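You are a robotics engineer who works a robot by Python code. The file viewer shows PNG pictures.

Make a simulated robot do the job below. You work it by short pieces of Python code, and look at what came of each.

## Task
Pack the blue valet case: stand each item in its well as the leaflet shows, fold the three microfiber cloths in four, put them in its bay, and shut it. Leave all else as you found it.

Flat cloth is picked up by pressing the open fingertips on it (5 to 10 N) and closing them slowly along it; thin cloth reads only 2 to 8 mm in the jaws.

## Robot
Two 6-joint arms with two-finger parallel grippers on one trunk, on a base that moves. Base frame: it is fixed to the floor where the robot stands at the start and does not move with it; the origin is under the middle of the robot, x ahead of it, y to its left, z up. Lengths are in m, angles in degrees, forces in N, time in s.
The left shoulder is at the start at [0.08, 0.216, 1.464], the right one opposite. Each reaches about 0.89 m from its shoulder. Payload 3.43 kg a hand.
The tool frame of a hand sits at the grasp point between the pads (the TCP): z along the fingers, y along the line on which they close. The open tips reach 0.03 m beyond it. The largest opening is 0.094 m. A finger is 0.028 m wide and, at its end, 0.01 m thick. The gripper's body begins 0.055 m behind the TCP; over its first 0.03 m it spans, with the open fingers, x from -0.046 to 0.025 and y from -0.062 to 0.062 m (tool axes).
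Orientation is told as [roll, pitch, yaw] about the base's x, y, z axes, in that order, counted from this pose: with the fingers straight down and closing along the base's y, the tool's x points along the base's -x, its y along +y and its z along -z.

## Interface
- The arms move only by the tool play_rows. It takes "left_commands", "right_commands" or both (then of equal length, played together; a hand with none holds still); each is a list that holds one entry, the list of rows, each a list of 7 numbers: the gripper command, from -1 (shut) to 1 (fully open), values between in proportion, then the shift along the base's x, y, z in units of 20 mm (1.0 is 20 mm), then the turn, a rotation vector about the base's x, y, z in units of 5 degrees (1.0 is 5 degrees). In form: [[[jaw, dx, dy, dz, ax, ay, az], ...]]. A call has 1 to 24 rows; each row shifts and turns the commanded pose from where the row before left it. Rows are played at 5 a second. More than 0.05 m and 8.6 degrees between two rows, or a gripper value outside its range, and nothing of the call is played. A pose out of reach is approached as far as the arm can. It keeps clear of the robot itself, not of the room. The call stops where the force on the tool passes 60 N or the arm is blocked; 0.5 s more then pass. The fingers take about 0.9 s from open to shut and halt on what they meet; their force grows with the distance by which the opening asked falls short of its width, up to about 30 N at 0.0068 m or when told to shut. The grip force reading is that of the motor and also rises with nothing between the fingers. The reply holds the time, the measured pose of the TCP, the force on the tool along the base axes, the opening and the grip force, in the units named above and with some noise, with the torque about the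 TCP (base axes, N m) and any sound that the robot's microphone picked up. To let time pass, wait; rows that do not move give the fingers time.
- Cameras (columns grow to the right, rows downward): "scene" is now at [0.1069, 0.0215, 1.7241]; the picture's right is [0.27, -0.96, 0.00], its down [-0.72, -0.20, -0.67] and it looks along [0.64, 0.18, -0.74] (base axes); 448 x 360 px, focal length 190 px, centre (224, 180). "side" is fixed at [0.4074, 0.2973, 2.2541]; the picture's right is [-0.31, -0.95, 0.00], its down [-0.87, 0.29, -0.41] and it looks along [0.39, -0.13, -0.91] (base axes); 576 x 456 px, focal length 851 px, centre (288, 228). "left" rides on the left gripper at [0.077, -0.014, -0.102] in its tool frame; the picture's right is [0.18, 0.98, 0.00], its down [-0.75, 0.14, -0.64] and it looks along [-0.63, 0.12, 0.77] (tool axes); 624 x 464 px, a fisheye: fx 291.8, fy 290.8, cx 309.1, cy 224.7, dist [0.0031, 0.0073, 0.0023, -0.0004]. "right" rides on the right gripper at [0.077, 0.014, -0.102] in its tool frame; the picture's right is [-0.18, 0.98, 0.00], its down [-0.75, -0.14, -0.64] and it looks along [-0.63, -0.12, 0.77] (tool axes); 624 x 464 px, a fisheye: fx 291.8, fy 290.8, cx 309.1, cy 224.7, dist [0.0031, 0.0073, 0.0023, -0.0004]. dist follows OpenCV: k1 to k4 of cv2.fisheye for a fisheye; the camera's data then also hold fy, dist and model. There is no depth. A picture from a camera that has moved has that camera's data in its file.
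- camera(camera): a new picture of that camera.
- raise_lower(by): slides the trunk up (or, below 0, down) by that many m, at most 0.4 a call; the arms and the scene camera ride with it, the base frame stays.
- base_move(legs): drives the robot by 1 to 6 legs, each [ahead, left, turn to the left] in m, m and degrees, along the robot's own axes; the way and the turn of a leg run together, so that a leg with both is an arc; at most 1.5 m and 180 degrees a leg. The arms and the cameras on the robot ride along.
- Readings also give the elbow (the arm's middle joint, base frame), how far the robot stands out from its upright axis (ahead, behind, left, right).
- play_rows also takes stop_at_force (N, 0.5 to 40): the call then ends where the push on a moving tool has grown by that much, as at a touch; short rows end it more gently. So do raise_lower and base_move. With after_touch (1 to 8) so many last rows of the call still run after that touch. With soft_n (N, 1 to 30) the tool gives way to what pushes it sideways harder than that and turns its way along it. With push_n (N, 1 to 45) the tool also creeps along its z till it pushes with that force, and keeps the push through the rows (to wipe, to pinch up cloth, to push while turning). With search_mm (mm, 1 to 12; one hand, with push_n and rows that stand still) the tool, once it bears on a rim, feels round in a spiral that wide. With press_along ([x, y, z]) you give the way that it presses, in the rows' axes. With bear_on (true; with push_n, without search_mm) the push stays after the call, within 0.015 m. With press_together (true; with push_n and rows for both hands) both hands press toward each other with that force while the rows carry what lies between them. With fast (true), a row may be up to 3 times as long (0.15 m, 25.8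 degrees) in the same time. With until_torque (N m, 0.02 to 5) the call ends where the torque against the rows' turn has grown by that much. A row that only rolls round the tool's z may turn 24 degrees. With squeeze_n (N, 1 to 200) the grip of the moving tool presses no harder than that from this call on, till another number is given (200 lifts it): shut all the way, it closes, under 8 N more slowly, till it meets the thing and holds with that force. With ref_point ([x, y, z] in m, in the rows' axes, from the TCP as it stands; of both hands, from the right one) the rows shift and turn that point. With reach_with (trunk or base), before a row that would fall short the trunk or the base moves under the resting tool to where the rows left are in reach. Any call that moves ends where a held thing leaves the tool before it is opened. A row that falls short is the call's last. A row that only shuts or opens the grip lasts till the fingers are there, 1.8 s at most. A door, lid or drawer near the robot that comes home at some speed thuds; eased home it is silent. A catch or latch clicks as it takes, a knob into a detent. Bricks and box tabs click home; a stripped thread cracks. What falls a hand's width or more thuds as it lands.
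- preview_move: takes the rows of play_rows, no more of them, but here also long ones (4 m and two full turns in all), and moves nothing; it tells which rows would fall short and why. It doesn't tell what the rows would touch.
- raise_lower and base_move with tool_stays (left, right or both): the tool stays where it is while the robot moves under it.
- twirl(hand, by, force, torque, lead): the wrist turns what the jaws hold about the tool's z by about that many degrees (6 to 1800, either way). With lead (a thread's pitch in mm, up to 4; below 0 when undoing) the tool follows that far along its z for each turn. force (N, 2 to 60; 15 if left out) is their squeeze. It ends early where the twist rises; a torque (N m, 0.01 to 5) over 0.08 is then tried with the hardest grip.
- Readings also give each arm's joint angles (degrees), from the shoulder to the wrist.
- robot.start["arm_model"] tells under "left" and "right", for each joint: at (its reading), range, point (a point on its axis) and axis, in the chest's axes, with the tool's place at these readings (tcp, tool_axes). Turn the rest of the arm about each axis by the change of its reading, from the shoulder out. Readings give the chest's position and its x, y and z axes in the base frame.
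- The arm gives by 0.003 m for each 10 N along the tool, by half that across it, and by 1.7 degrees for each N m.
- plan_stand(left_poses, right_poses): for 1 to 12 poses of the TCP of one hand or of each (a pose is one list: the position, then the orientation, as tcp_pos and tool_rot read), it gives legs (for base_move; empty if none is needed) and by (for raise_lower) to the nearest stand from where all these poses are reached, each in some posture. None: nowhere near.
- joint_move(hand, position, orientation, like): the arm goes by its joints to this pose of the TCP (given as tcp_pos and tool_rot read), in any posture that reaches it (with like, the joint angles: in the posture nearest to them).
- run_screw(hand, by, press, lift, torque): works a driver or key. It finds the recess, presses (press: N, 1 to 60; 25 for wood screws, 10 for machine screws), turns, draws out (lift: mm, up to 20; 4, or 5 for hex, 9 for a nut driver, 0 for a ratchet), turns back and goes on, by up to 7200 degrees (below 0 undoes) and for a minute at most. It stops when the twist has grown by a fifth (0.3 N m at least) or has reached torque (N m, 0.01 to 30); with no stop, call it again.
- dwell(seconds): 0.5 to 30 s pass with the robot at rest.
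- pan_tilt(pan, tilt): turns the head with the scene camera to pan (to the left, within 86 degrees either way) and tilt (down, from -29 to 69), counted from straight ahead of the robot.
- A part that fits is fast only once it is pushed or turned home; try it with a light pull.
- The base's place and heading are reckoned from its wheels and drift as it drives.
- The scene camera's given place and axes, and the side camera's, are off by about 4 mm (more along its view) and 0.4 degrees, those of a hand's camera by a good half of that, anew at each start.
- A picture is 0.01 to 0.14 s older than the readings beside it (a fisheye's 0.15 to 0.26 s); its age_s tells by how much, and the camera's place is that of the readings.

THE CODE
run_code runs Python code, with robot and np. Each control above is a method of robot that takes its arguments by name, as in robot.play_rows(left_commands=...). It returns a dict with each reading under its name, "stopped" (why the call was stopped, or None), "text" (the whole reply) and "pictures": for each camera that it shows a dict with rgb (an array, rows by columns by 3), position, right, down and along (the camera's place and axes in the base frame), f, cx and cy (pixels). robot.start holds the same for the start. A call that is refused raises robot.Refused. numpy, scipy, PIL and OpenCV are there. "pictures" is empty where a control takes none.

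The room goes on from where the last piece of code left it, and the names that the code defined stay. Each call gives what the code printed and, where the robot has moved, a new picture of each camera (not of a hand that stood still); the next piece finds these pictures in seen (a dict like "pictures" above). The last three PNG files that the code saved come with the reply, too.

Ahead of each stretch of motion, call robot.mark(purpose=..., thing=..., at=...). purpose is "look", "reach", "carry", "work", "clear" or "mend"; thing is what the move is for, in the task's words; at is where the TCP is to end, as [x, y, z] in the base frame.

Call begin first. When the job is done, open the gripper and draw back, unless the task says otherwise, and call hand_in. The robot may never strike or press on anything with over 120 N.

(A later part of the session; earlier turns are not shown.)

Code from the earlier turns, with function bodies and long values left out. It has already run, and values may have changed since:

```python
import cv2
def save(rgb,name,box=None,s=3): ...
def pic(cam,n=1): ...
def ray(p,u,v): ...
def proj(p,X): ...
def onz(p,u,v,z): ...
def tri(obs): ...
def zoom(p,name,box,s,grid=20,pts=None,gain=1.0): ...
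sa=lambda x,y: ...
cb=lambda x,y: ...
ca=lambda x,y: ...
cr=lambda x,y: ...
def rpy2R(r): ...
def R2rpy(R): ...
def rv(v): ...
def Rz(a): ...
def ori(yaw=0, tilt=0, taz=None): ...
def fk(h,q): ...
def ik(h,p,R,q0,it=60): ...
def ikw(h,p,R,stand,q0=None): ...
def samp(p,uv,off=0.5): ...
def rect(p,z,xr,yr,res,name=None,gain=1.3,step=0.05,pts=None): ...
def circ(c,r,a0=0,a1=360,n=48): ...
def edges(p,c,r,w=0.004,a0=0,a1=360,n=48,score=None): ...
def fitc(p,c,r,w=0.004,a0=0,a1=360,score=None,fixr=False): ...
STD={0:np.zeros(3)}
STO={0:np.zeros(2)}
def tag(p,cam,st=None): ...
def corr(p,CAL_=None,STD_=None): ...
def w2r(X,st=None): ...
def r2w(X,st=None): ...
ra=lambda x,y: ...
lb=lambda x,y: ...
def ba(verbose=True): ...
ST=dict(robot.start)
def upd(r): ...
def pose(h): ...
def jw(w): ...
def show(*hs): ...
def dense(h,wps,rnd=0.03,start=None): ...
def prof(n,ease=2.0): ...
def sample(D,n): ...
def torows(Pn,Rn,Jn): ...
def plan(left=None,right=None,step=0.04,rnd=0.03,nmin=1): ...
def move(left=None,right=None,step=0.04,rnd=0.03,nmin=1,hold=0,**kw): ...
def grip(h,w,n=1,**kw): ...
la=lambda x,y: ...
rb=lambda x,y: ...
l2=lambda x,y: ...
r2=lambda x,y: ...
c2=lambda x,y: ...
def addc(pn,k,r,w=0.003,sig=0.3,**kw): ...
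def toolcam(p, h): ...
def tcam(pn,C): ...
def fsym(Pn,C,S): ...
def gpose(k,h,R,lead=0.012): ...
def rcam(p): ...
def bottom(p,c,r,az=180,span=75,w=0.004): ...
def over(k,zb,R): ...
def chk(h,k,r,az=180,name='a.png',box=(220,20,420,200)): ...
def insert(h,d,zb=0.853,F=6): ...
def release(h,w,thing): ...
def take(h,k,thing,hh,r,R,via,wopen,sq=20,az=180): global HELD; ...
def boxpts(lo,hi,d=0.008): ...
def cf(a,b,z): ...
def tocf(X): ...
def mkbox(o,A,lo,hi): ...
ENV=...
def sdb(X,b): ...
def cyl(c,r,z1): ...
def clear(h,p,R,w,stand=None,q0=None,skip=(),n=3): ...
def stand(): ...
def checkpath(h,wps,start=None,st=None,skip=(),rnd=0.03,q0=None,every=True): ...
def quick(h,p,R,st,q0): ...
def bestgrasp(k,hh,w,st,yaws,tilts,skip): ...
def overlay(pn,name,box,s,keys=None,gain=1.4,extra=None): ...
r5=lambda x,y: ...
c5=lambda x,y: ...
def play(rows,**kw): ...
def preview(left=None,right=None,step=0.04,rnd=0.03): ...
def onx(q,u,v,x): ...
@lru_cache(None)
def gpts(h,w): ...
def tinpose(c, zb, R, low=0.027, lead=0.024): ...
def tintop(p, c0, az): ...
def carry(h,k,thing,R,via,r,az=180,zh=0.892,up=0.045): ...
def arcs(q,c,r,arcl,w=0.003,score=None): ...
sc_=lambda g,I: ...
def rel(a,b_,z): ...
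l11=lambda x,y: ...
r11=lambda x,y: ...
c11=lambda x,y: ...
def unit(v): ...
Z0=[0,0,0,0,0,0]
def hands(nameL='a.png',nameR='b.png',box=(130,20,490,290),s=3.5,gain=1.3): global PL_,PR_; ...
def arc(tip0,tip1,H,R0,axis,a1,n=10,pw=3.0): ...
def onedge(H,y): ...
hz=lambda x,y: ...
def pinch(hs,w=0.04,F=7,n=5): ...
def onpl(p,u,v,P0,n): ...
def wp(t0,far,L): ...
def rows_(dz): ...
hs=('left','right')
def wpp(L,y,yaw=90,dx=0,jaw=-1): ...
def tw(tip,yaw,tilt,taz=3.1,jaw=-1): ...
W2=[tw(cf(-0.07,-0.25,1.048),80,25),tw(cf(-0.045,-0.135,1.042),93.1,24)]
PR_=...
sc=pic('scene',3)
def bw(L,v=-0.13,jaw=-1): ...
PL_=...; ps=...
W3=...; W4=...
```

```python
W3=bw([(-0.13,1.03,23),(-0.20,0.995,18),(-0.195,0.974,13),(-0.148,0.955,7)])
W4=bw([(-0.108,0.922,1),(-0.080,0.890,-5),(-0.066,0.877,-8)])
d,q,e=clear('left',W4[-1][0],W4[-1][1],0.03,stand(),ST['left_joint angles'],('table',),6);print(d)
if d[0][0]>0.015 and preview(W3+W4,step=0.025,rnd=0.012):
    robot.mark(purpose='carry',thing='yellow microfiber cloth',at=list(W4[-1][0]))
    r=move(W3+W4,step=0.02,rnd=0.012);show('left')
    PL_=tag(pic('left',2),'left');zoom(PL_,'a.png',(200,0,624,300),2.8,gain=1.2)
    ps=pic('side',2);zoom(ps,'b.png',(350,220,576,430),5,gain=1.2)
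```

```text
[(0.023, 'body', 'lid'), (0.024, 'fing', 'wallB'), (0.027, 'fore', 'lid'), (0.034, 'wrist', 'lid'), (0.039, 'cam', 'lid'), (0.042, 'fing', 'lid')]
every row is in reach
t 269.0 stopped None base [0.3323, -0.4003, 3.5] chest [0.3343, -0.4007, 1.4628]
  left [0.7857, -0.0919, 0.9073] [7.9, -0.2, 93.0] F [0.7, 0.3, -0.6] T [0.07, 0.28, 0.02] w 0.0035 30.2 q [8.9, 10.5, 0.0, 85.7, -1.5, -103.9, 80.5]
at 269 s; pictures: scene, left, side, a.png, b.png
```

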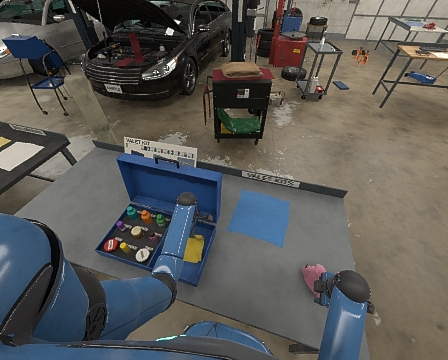

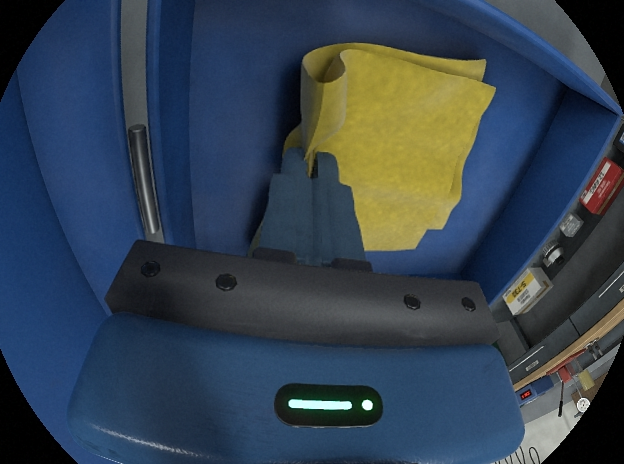

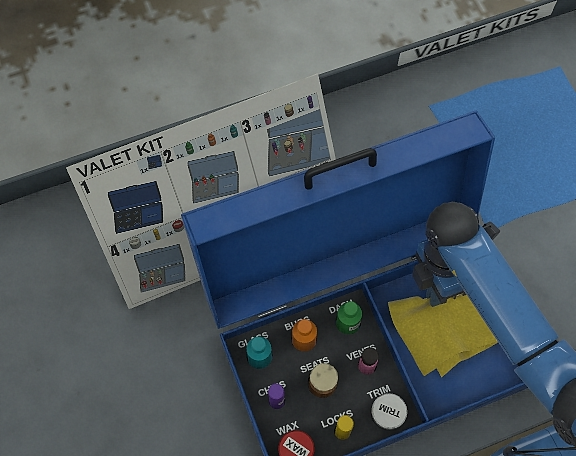

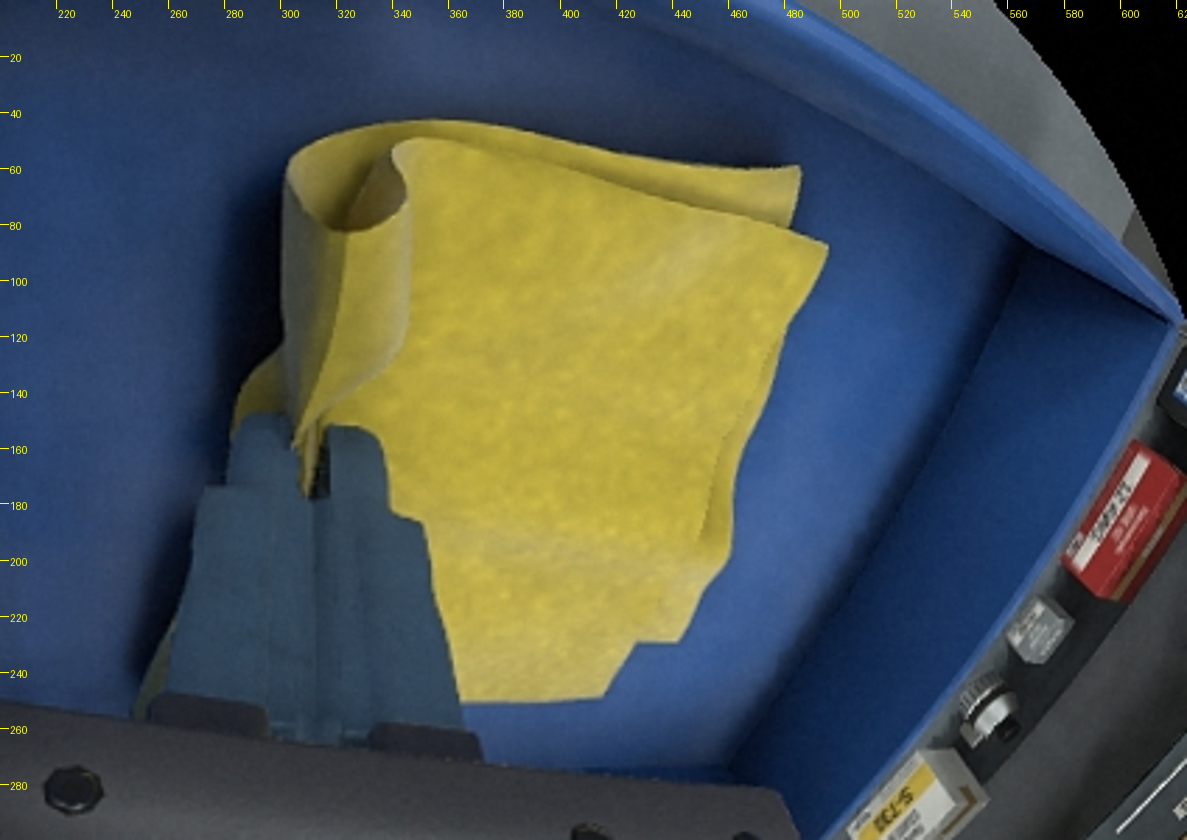

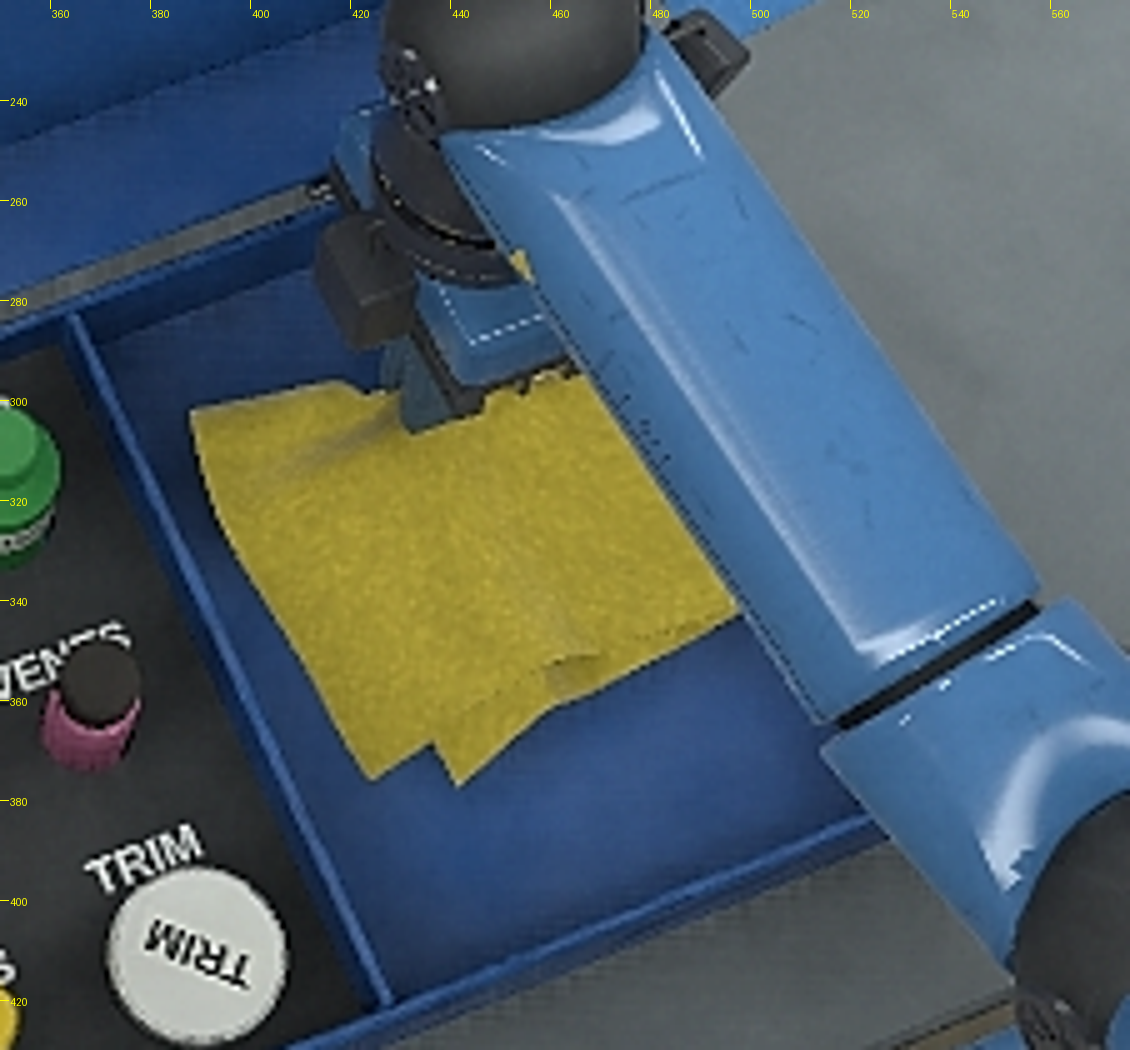

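```python
Wr=[tw(cf(-0.054,-0.13,0.879),93.1,-3,3.1,jw(0.018)),tw(cf(-0.042,-0.13,0.884),93.1,2,3.1,jw(0.018)),tw(cf(-0.045,-0.13,0.915),93.1,5,3.1,jw(0.018)),tw(cf(-0.07,-0.15,0.975),93.1,10,3.1,jw(0.03))]
for w in Wr:print(clear('left',w[0],w[1],0.018,stand(),ST['left_joint angles'],('table',),3)[0])
if preview(Wr,step=0.015,rnd=0.006):
    robot.mark(purpose='clear',thing='yellow microfiber cloth',at=list(Wr[-1][0]))
    play({'left':[[jw(0.018)]+Z0]})
    r=move(Wr,step=0.02,rnd=0.006);show('left')
    PL_=tag(pic('left',2),'left');zoom(PL_,'a.png',(200,0,624,300),2.8,gain=1.2)
    ps=pic('side',2);zoom(ps,'b.png',(350,220,576,430),5,gain=1.2)
print(robot.plan_stand(left_poses=[[1.018,-0.305,0.88,0,0,90]],right_poses=[[1.018,-0.475,0.88,0,0,90]]))
```

```text
[(0.019, 'body', 'lid'), (0.022, 'fing', 'wallB'), (0.035, 'fore', 'lid')]
[(0.013, 'fing', 'wallB'), (0.016, 'body', 'lid'), (0.031, 'fing', 'lid')]
[(0.021, 'fing', 'wallB'), (0.028, 'body', 'lid'), (0.039, 'fing', 'lid')]
[(0.07, 'body', 'lid'), (0.073, 'fing', 'lid'), (0.082, 'fing', 'wallB')]
every row is in reach
t 272.0 stopped None base [0.3323, -0.4003, 3.5] chest [0.3341, -0.4008, 1.4628]
  left [0.7733, -0.1113, 1.0047] [-9.9, 0.0, 93.0] F [2.2, 0.7, 0.1] T [0.05, 0.47, -0.11] w 0.0295 0.0 q [8.0, 0.8, 0.0, 115.2, 1.5, -106.2, 82.2]
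{'stopped': None, 'text': 'legs: [[0.075, -0.075, 0.0]]\nby: -0.2', 'legs': [[0.075, -0.075, 0.0]], 'by': -0.2, 'pictures': {}}
at 272 s; pictures: scene, left, side, a.png, b.png
```

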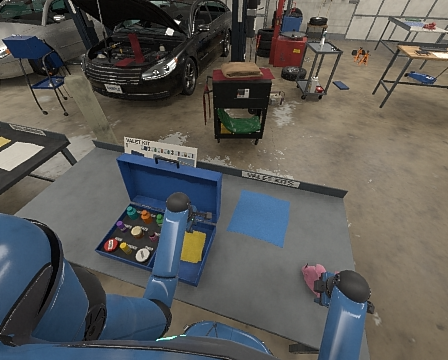

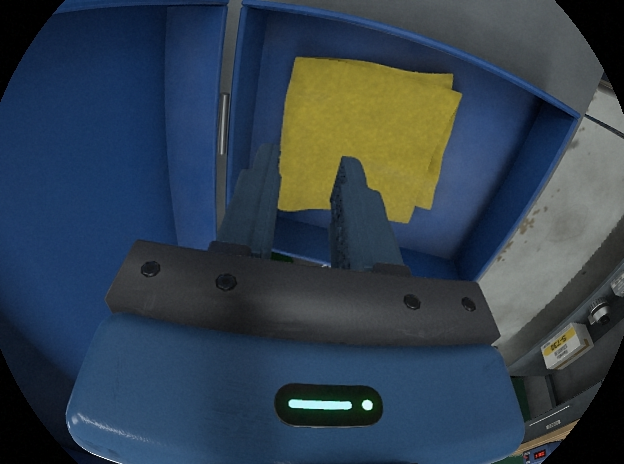

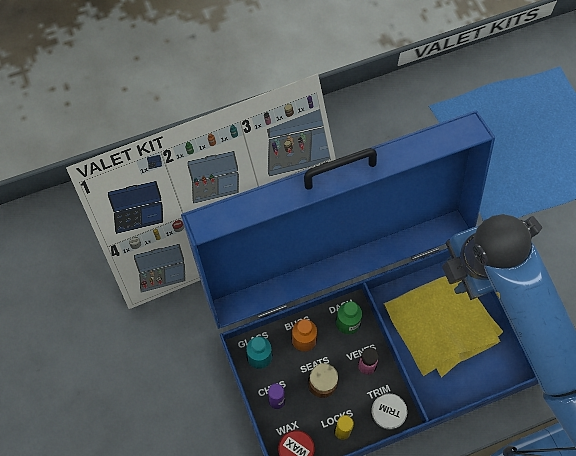

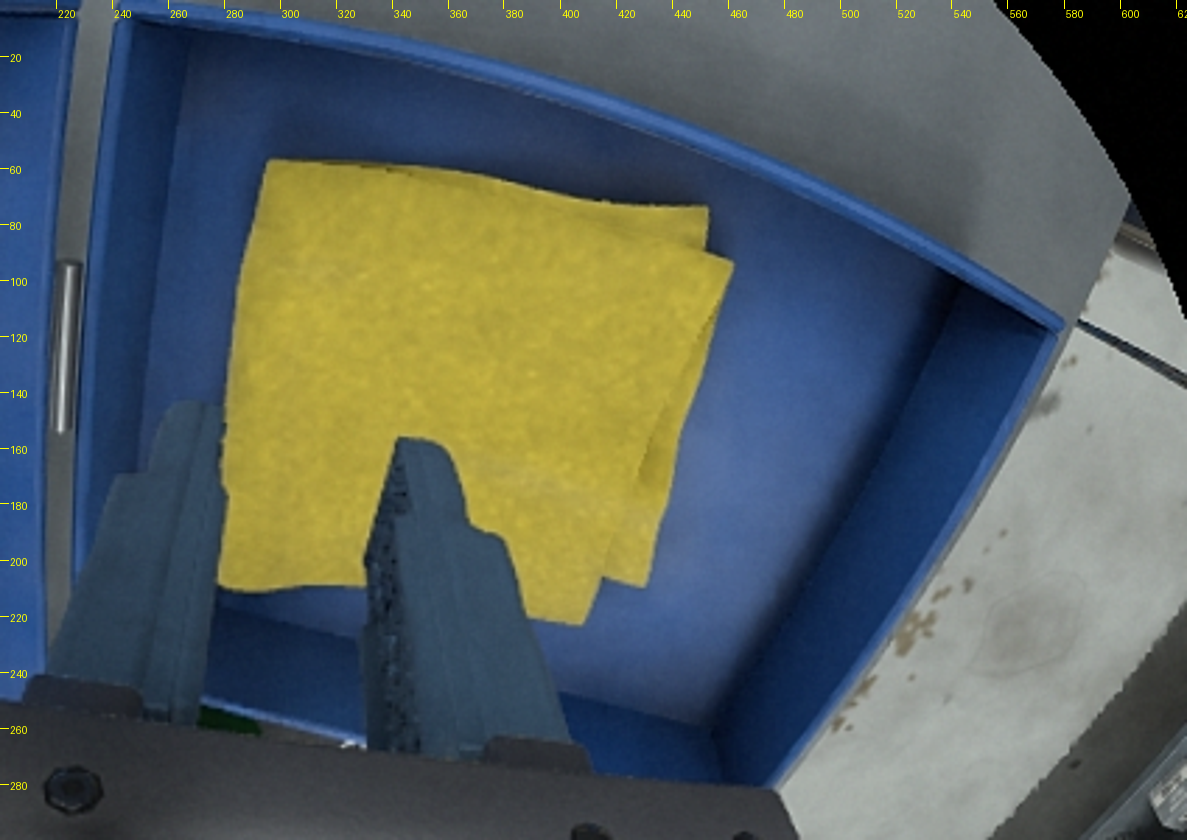

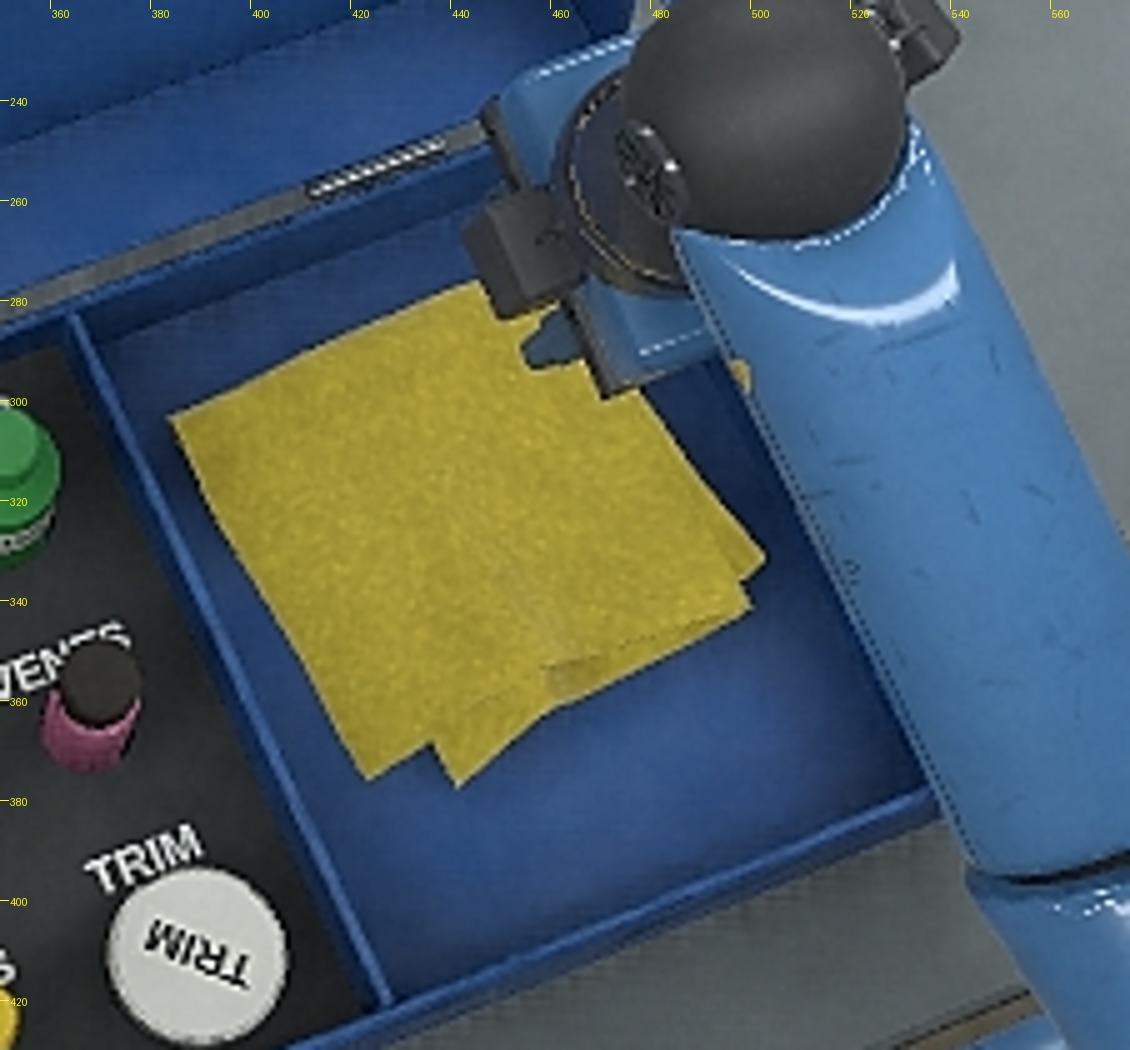

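```python
print(stand(),STD,STO,ENV.keys())
sc=corr(tag(pic('scene',8),'scene'));ps=corr(tag(pic('side',3),'side'))
_=rect(sc,0.853,(0.82,1.2),(-0.58,-0.2),0.0005,'a.png',step=0.02,gain=1.1)
_=rect(ps,0.853,(0.82,1.2),(-0.58,-0.2),0.0005,'b.png',step=0.02,gain=1.1)
sc0=pic('scene',2);zoom(sc0,'c.png',(100,250,448,360),3.5,gain=1.3)
```

```text
(np.float64(0.3327614165040324), np.float64(-0.4026284733926726), np.float64(3.5153545774254114), np.float64(1.4628)) {0: array([0., 0., 0.]), 1: array([ 0.0005, -0.    ,  0.0004]), 2: array([-0.0007, -0.0015, -0.0107]), 3: array([-0.0013, -0.0018,  0.0003])} {0: array([0., 0.]), 1: array([0.3345, 0.1288]), 2: array([ 0.3911, -0.3165]), 3: array([ 0.3324, -0.4002])} dict_keys(['table', 'wallL', 'wallR', 'wallF', 'wallB', 'div', 'foam', 'lid', 'handle', 'leaf', 'leafstand', 'rail', 'iGLASS', 'iBUGS', 'iDASH', 'iCHIPS', 'iSEATS', 'iVENTS', 'iTRIM', 'iWAX', 'iLOCKS'])
at 272 s; pictures: a.png, b.png, c.png
```

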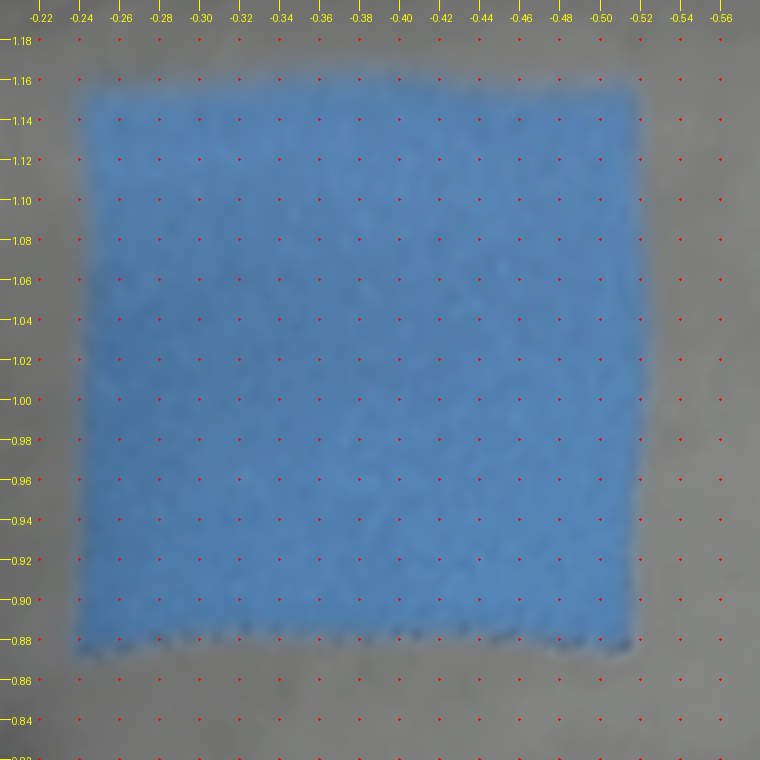

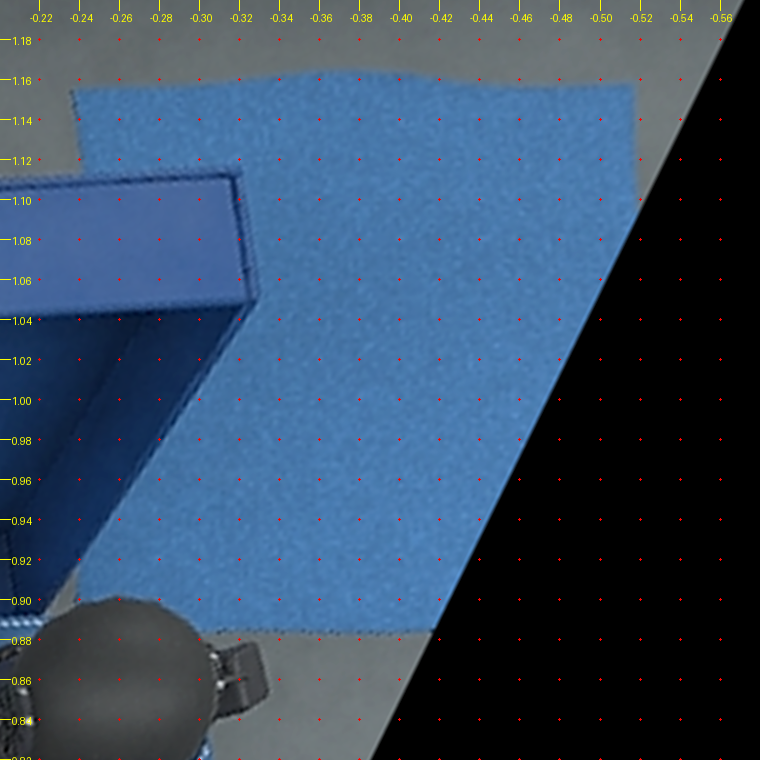

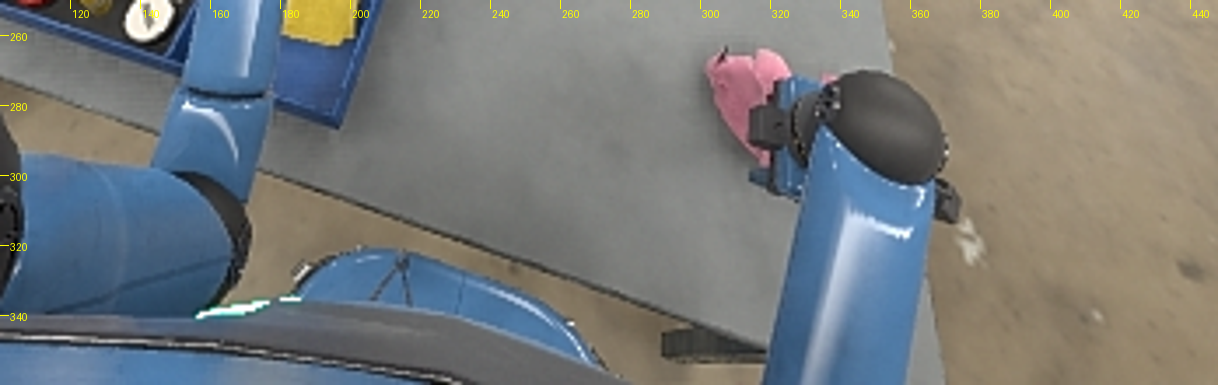

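```python
s0=stand()
for dx,dy in [(0,0),(0.03,-0.03),(0.055,-0.05)]:
  for dz in (0,-0.1,-0.15,-0.2,-0.25,-0.3):
    st=(s0[0]+dx,s0[1]+dy,s0[2],s0[3]+dz);o=[]
    for h,y in (('left',-0.295),('right',-0.475)):
        d,q,e=clear(h,np.array([1.018,y,0.882]),ori(90,0),0.05,st,ST[h+'_joint angles'],('table',),1);o.append((round(e,4),q[[0,1,3,5]].round(0).tolist(),d[0]))
    print(dx,dy,dz,o)
```

```text
0 0 0 [(np.float64(0.0488), [-14.0, 47.0, 25.0, -71.0], (0.034, 'fore', 'lid')), (np.float64(0.0322), [-10.0, 47.0, 25.0, -71.0], (0.209, 'body', 'rail'))]
0 0 -0.1 [(np.float64(0.0025), [-14.0, 60.0, 12.0, -73.0], (0.034, 'fore', 'lid')), (np.float64(0.0001), [-10.0, 48.0, 37.0, -86.0], (0.209, 'body', 'rail'))]
0 0 -0.15 [(np.float64(0.0002), [-14.0, 53.0, 37.0, -90.0], (0.032, 'fore', 'lid')), (np.float64(0.0), [-10.0, 47.0, 49.0, -96.0], (0.209, 'body', 'rail'))]
0 0 -0.2 [(np.float64(0.0), [-14.0, 52.0, 47.0, -99.0], (0.032, 'fore', 'lid')), (np.float64(0.0001), [-10.0, 47.0, 57.0, -104.0], (0.209, 'body', 'rail'))]
0 0 -0.25 [(np.float64(0.0), [-14.0, 54.0, 53.0, -107.0], (0.031, 'fore', 'lid')), (np.float64(0.0001), [-10.0, 49.0, 62.0, -111.0], (0.209, 'body', 'rail'))]
0 0 -0.3 [(np.float64(0.0), [-14.0, 57.0, 57.0, -113.0], (0.03, 'fore', 'lid')), (np.float64(0.0177), [-10.0, 53.0, 65.0, -115.0], (0.209, 'body', 'rail'))]
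0.03 -0.03 0 [(np.float64(0.0213), [-11.0, 46.0, 25.0, -70.0], (0.039, 'fore', 'lid')), (np.float64(0.0165), [-13.0, 55.0, 6.0, -60.0], (0.209, 'body', 'rail'))]
0.03 -0.03 -0.1 [(np.float64(0.0), [-11.0, 44.0, 46.0, -89.0], (0.038, 'fore', 'lid')), (np.float64(0.0), [-13.0, 42.0, 50.0, -91.0], (0.209, 'body', 'rail'))]
0.03 -0.03 -0.15 [(np.float64(0.0002), [-11.0, 43.0, 56.0, -99.0], (0.037, 'fore', 'lid')), (np.float64(0.0), [-13.0, 42.0, 59.0, -100.0], (0.209, 'body', 'rail'))]
0.03 -0.03 -0.2 [(np.float64(0.0001), [-11.0, 44.0, 63.0, -107.0], (0.037, 'fore', 'lid')), (np.float64(0.0), [-13.0, 43.0, 65.0, -108.0], (0.209, 'body', 'rail'))]
0.03 -0.03 -0.25 [(np.float64(0.0001), [-11.0, 47.0, 67.0, -114.0], (0.036, 'fore', 'lid')), (np.float64(0.0017), [-13.0, 45.0, 70.0, -115.0], (0.209, 'body', 'rail'))]
0.03 -0.03 -0.3 [(np.float64(0.034), [-11.0, 50.0, 70.0, -115.0], (0.015, 'upper', 'wallR')), (np.float64(0.0428), [-13.0, 49.0, 73.0, -115.0], (0.209, 'body', 'rail'))]
0.055 -0.05 0 [(np.float64(0.0001), [-10.0, 45.0, 24.0, -69.0], (0.043, 'fore', 'lid')), (np.float64(0.0001), [-16.0, 47.0, 21.0, -68.0], (0.209, 'body', 'rail'))]
0.055 -0.05 -0.1 [(np.float64(0.0001), [-10.0, 37.0, 58.0, -95.0], (0.041, 'fore', 'lid')), (np.float64(0.0001), [-16.0, 37.0, 57.0, -95.0], (0.209, 'body', 'rail'))]
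0.055 -0.05 -0.15 [(np.float64(0.0), [-10.0, 37.0, 66.0, -104.0], (0.041, 'fore', 'lid')), (np.float64(0.0), [-16.0, 38.0, 65.0, -103.0], (0.209, 'body', 'rail'))]
0.055 -0.05 -0.2 [(np.float64(0.0), [-10.0, 39.0, 72.0, -111.0], (0.04, 'fore', 'lid')), (np.float64(0.0), [-16.0, 40.0, 71.0, -111.0], (0.209, 'body', 'rail'))]
0.055 -0.05 -0.25 [(np.float64(0.0215), [-10.0, 42.0, 76.0, -115.0], (0.027, 'upper', 'wallR')), (np.float64(0.0195), [-16.0, 42.0, 76.0, -115.0], (0.209, 'body', 'rail'))]
0.055 -0.05 -0.3 [(np.float64(0.0644), [-10.0, 46.0, 79.0, -115.0], (0.012, 'upper', 'wallR')), (np.float64(0.0623), [-16.0, 46.0, 79.0, -115.0], (0.209, 'body', 'rail'))]
at 272 s; pictures: none, as the robot has not moved
```

```python
def tc(p,yaw,tilt,w,taz=0): return (np.array(p,float),ori(yaw,tilt,taz),jw(w))
WL=[tc((0.775,-0.22,1.025),92,14,0.04),tc((0.83,-0.305,1.05),90,16,0.05),tc((0.97,-0.298,1.085),90,12,0.054)]
WR=[tc((0.76,-0.57,1.02),90,14,0.05),tc((0.85,-0.50,1.05),90,16,0.054),tc((0.97,-0.48,1.085),90,12,0.054)]
checkpath('left',WL,skip=('table',))
ok=preview(WL,WR)
st=(s0[0],s0[1],s0[2],s0[3]-0.15)
print(clear('left',np.array([0.97,-0.298,0.935]),ori(90,12,0),0.054,st,ST['left_joint angles'],(),4))
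if ok:
    robot.mark(purpose='reach',thing='blue microfiber cloth',at=[1.019,-0.293,0.885])
    r=move(WL,WR,step=0.04,rnd=0.04)
    if not r['stopped']:r=upd(robot.raise_lower(by=-0.15))
    show(*hs);hands(box=(0,0,624,300),s=2,gain=1.1)
```

```text
n 17 max ik err 0.0001 end q [ -16.   35.    0.   80.   -3. -103.  102.] max|q6| 106.0 max dq 5.0
   ((0.065, 'body', 'lid'), 14, array([ 0.923, -0.3  ,  1.073]), array([ -18.,   26.,    0.,   92.,   -3., -105.,  103.]), np.float64(0.0))
   ((0.067, 'fing', 'lid'), 6, array([ 0.782, -0.231,  1.028]), array([ -12.,    1.,    0.,  119.,   -2., -106.,   99.]), np.float64(0.0))
every row is in reach
([(0.044, 'fing', 'table'), (0.05, 'fore', 'lid'), (0.063, 'body', 'lid'), (0.069, 'wrist', 'lid')], array([ -15.8424,   34.7116,    0.    ,   80.0141,   -2.6124, -102.9885,  101.4863]), np.float64(4.263995521352947e-06))
t 277.2 stopped None base [0.3324, -0.4003, 3.5] chest [0.334, -0.4007, 1.313]
  left [0.97, -0.2979, 0.9359] [-12.2, 0.5, 90.3] F [-0.3, -1.7, -0.4] T [0.25, 0.02, 0.03] w 0.0545 0.0 q [-15.8, 34.3, 0.0, 80.9, -2.2, -103.2, 102.0]
  right [0.9699, -0.4801, 0.9358] [-11.9, 0.0, 90.0] F [-0.5, -1.4, 0.9] T [0.1, -0.22, 0.17] w 0.0522 0.1 q [-11.3, 31.2, 0.0, 86.3, -3.1, -106.1, -76.5]
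at 277 s; pictures: scene, right, left, side, a.png, b.png
```

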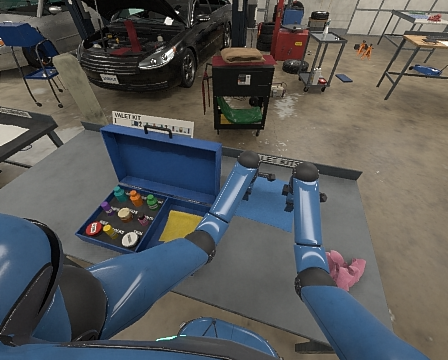

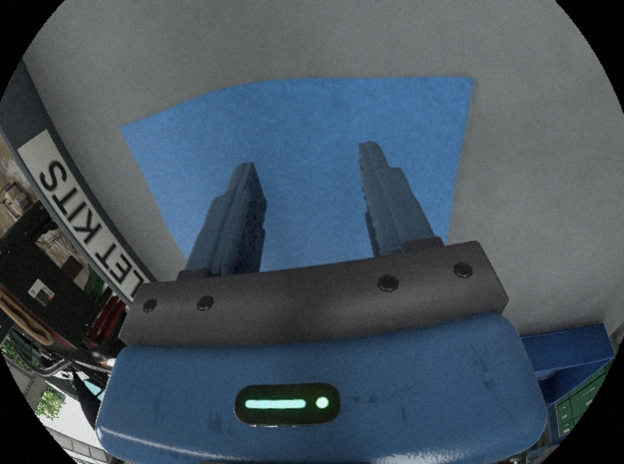

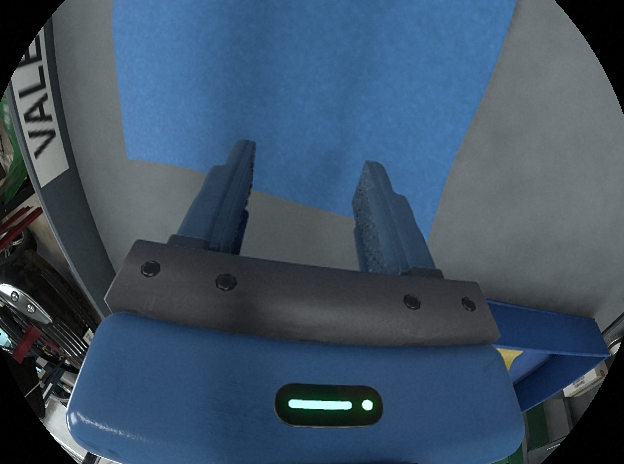

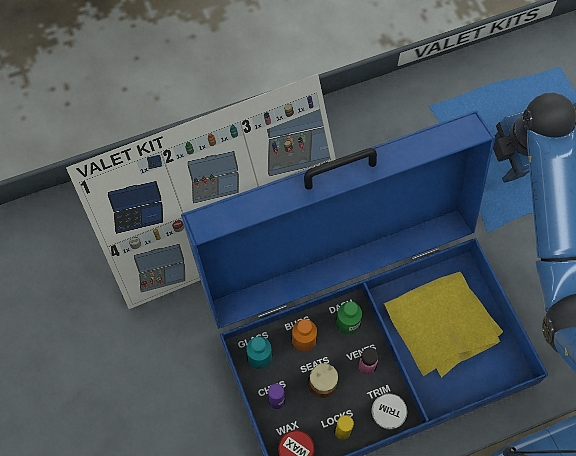

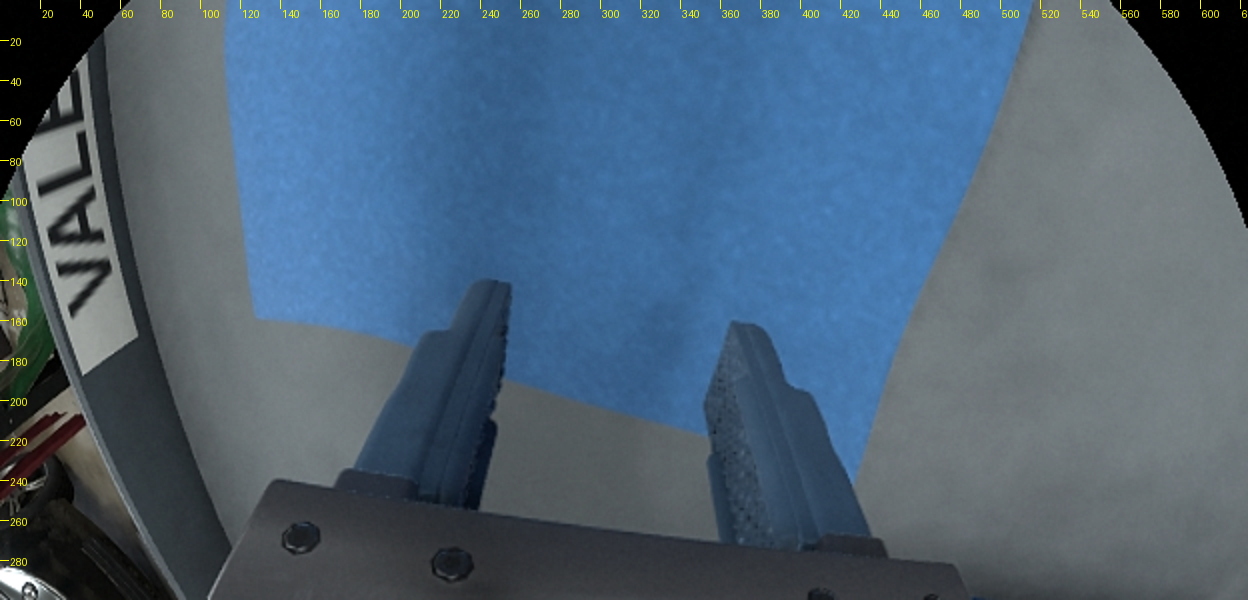

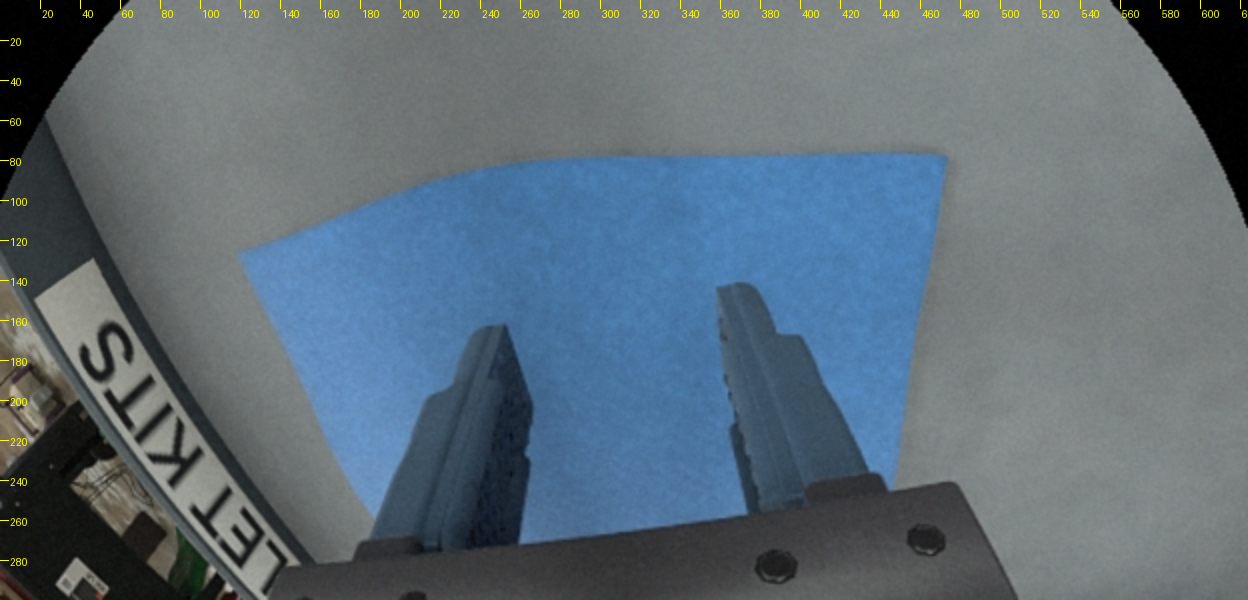

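```python
def cmask(im,col):
    im=im.astype(float);r,g,b=im[...,0],im[...,1],im[...,2]
    if col=='blue':return (b-r>45)&(b>110)
    if col=='pink':return (r-g>28)
def extent(p,col,y,xr,z=0.853):
    xs=np.arange(xr[0],xr[1],0.0005);uv=proj(p,np.stack([xs,np.full_like(xs,y),np.full_like(xs,z)],-1))
    im=cv2.remap(p['rgb'],(uv[:,0]-.5).astype(np.float32)[None],(uv[:,1]-.5).astype(np.float32)[None],cv2.INTER_LINEAR)[0]
    m=cmask(im,col);return (round(xs[m].min(),4),round(xs[m].max(),4)) if m.any() else None
pl=rcam(PL_);p=rcam(PR_)
for y in (-0.26,-0.28,-0.293,-0.32):print('L',y,extent(pl,'blue',y,(0.84,1.2)))
for y in (-0.46,-0.478,-0.50):print('R',y,extent(p,'blue',y,(0.84,1.2)))
_=rect(pl,0.853,(0.84,1.2),(-0.44,-0.2),0.0005,'a.png',step=0.02,gain=1.0)
_=rect(p,0.853,(0.84,1.2),(-0.60,-0.36),0.0005,'b.png',step=0.02,gain=1.0)
```

```text
L -0.26 (np.float64(0.878), np.float64(1.157))
L -0.28 (np.float64(0.882), np.float64(1.1575))
L -0.293 (np.float64(0.8835), np.float64(1.158))
L -0.32 (np.float64(0.8855), np.float64(1.16))
R -0.46 (np.float64(0.884), np.float64(1.159))
R -0.478 (np.float64(0.882), np.float64(1.159))
R -0.5 (np.float64(0.8795), np.float64(1.1595))
at 277 s; pictures: a.png, b.png
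```

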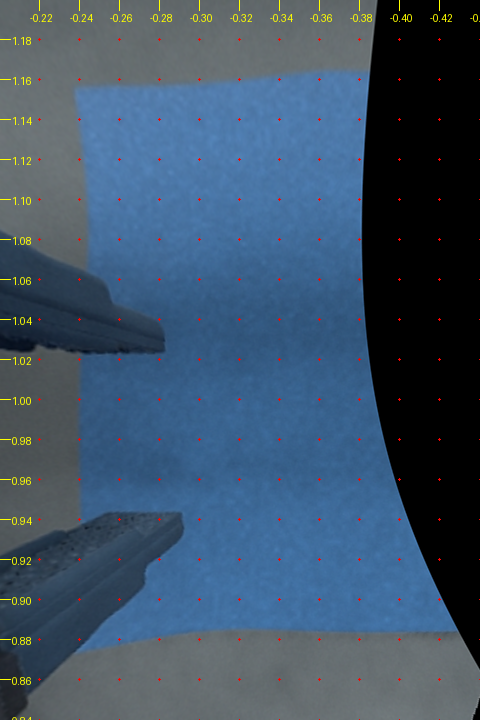

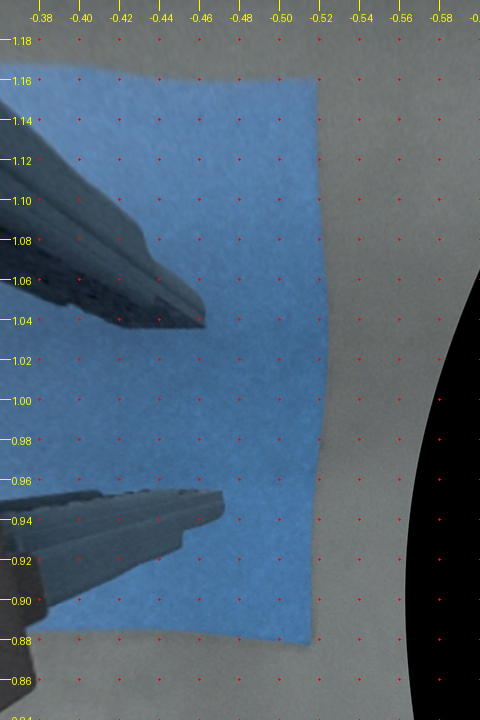

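```python
gL=np.array([1.0205,-0.293,0.883]);gR=np.array([1.0205,-0.478,0.883]);Rm=ori(90,0)
WL=[(gL+[-0.006,0,0.02],Rm,jw(0.054)),(gL,Rm,jw(0.054))];WR=[(gR+[-0.006,0,0.02],Rm,jw(0.054)),(gR,Rm,jw(0.054))]
if preview(WL,WR,step=0.02,rnd=0.01):
    r=move(WL,WR,step=0.02,rnd=0.01);show(*hs)
    r=play({h:[[jw(0.054)]+Z0]*4 for h in hs},push_n=8);show(*hs)
    r=play({h:[[jw(w)]+Z0 for w in (0.043,0.032,0.02,0.0)] for h in hs});show(*hs)
    hands(box=(0,0,624,300),s=2,gain=1.1);pl=rcam(PL_);p=rcam(PR_)
    for y in (-0.26,-0.28,-0.293,-0.32):print('L',y,extent(pl,'blue',y,(0.84,1.2)))
    for y in (-0.46,-0.478,-0.50):print('R',y,extent(p,'blue',y,(0.84,1.2)))
```

```text
every row is in reach
t 278.9 stopped None base [0.3323, -0.4003, 3.5] chest [0.3344, -0.4007, 1.313]
  left [1.0202, -0.292, 0.882] [0.4, -0.1, 89.8] F [-0.3, -1.0, -0.5] T [0.22, 0.11, 0.04] w 0.0545 0.1 q [-13.6, 53.2, 0.0, 36.5, -0.1, -90.1, 100.0]
  right [1.0206, -0.4783, 0.882] [0.2, 0.2, 90.0] F [-0.3, -1.2, -0.4] T [0.08, -0.12, 0.1] w 0.0522 0.0 q [-9.3, 46.9, 0.0, 48.9, -0.2, -96.0, -77.3]
t 280.4 stopped None base [0.3324, -0.4003, 3.5] chest [0.332, -0.4008, 1.3131]
  left [1.0206, -0.2928, 0.8806] [0.0, -0.2, 89.8] F [-0.8, -1.5, 7.5] T [0.1, 0.16, 0.02] w 0.0537 0.0 q [-13.6, 53.8, 0.0, 34.8, -0.2, -88.7, 100.1]
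  right [1.0206, -0.4784, 0.881] [0.0, 0.2, 90.0] F [-0.8, -1.7, 8.7] T [0.13, 0.08, 0.17] w 0.0522 0.0 q [-9.3, 47.2, 0.0, 47.9, -0.2, -95.2, -77.4]
t 287.7 stopped None base [0.3323, -0.4003, 3.5] chest [0.3319, -0.4007, 1.313]
  left [1.0201, -0.2933, 0.8806] [0.1, -0.1, 89.7] F [-1.1, -2.1, 6.4] T [0.17, 0.14, 0.07] w 0.0027 10.9 q [-13.7, 53.9, 0.0, 34.7, 0.0, -88.8, 100.0]
  right [1.0203, -0.477, 0.8811] [-0.2, 0.0, 90.1] F [0.0, 0.6, 7.7] T [0.29, -0.16, 0.1] w 0.0027 12.8 q [-9.4, 46.9, 0.0, 48.4, 0.0, -95.2, -77.4]
L -0.26 (np.float64(0.907), np.float64(1.123))
L -0.28 (np.float64(0.91), np.float64(1.124))
L -0.293 (np.float64(0.912), np.float64(1.1255))
L -0.32 (np.float64(0.913), np.float64(1.129))
R -0.46 (np.float64(0.909), np.float64(1.131))
R -0.478 (np.float64(0.907), np.float64(1.1305))
R -0.5 (np.float64(0.905), np.float64(1.131))
at 288 s; pictures: scene, right, left, side, a.png, b.png
```

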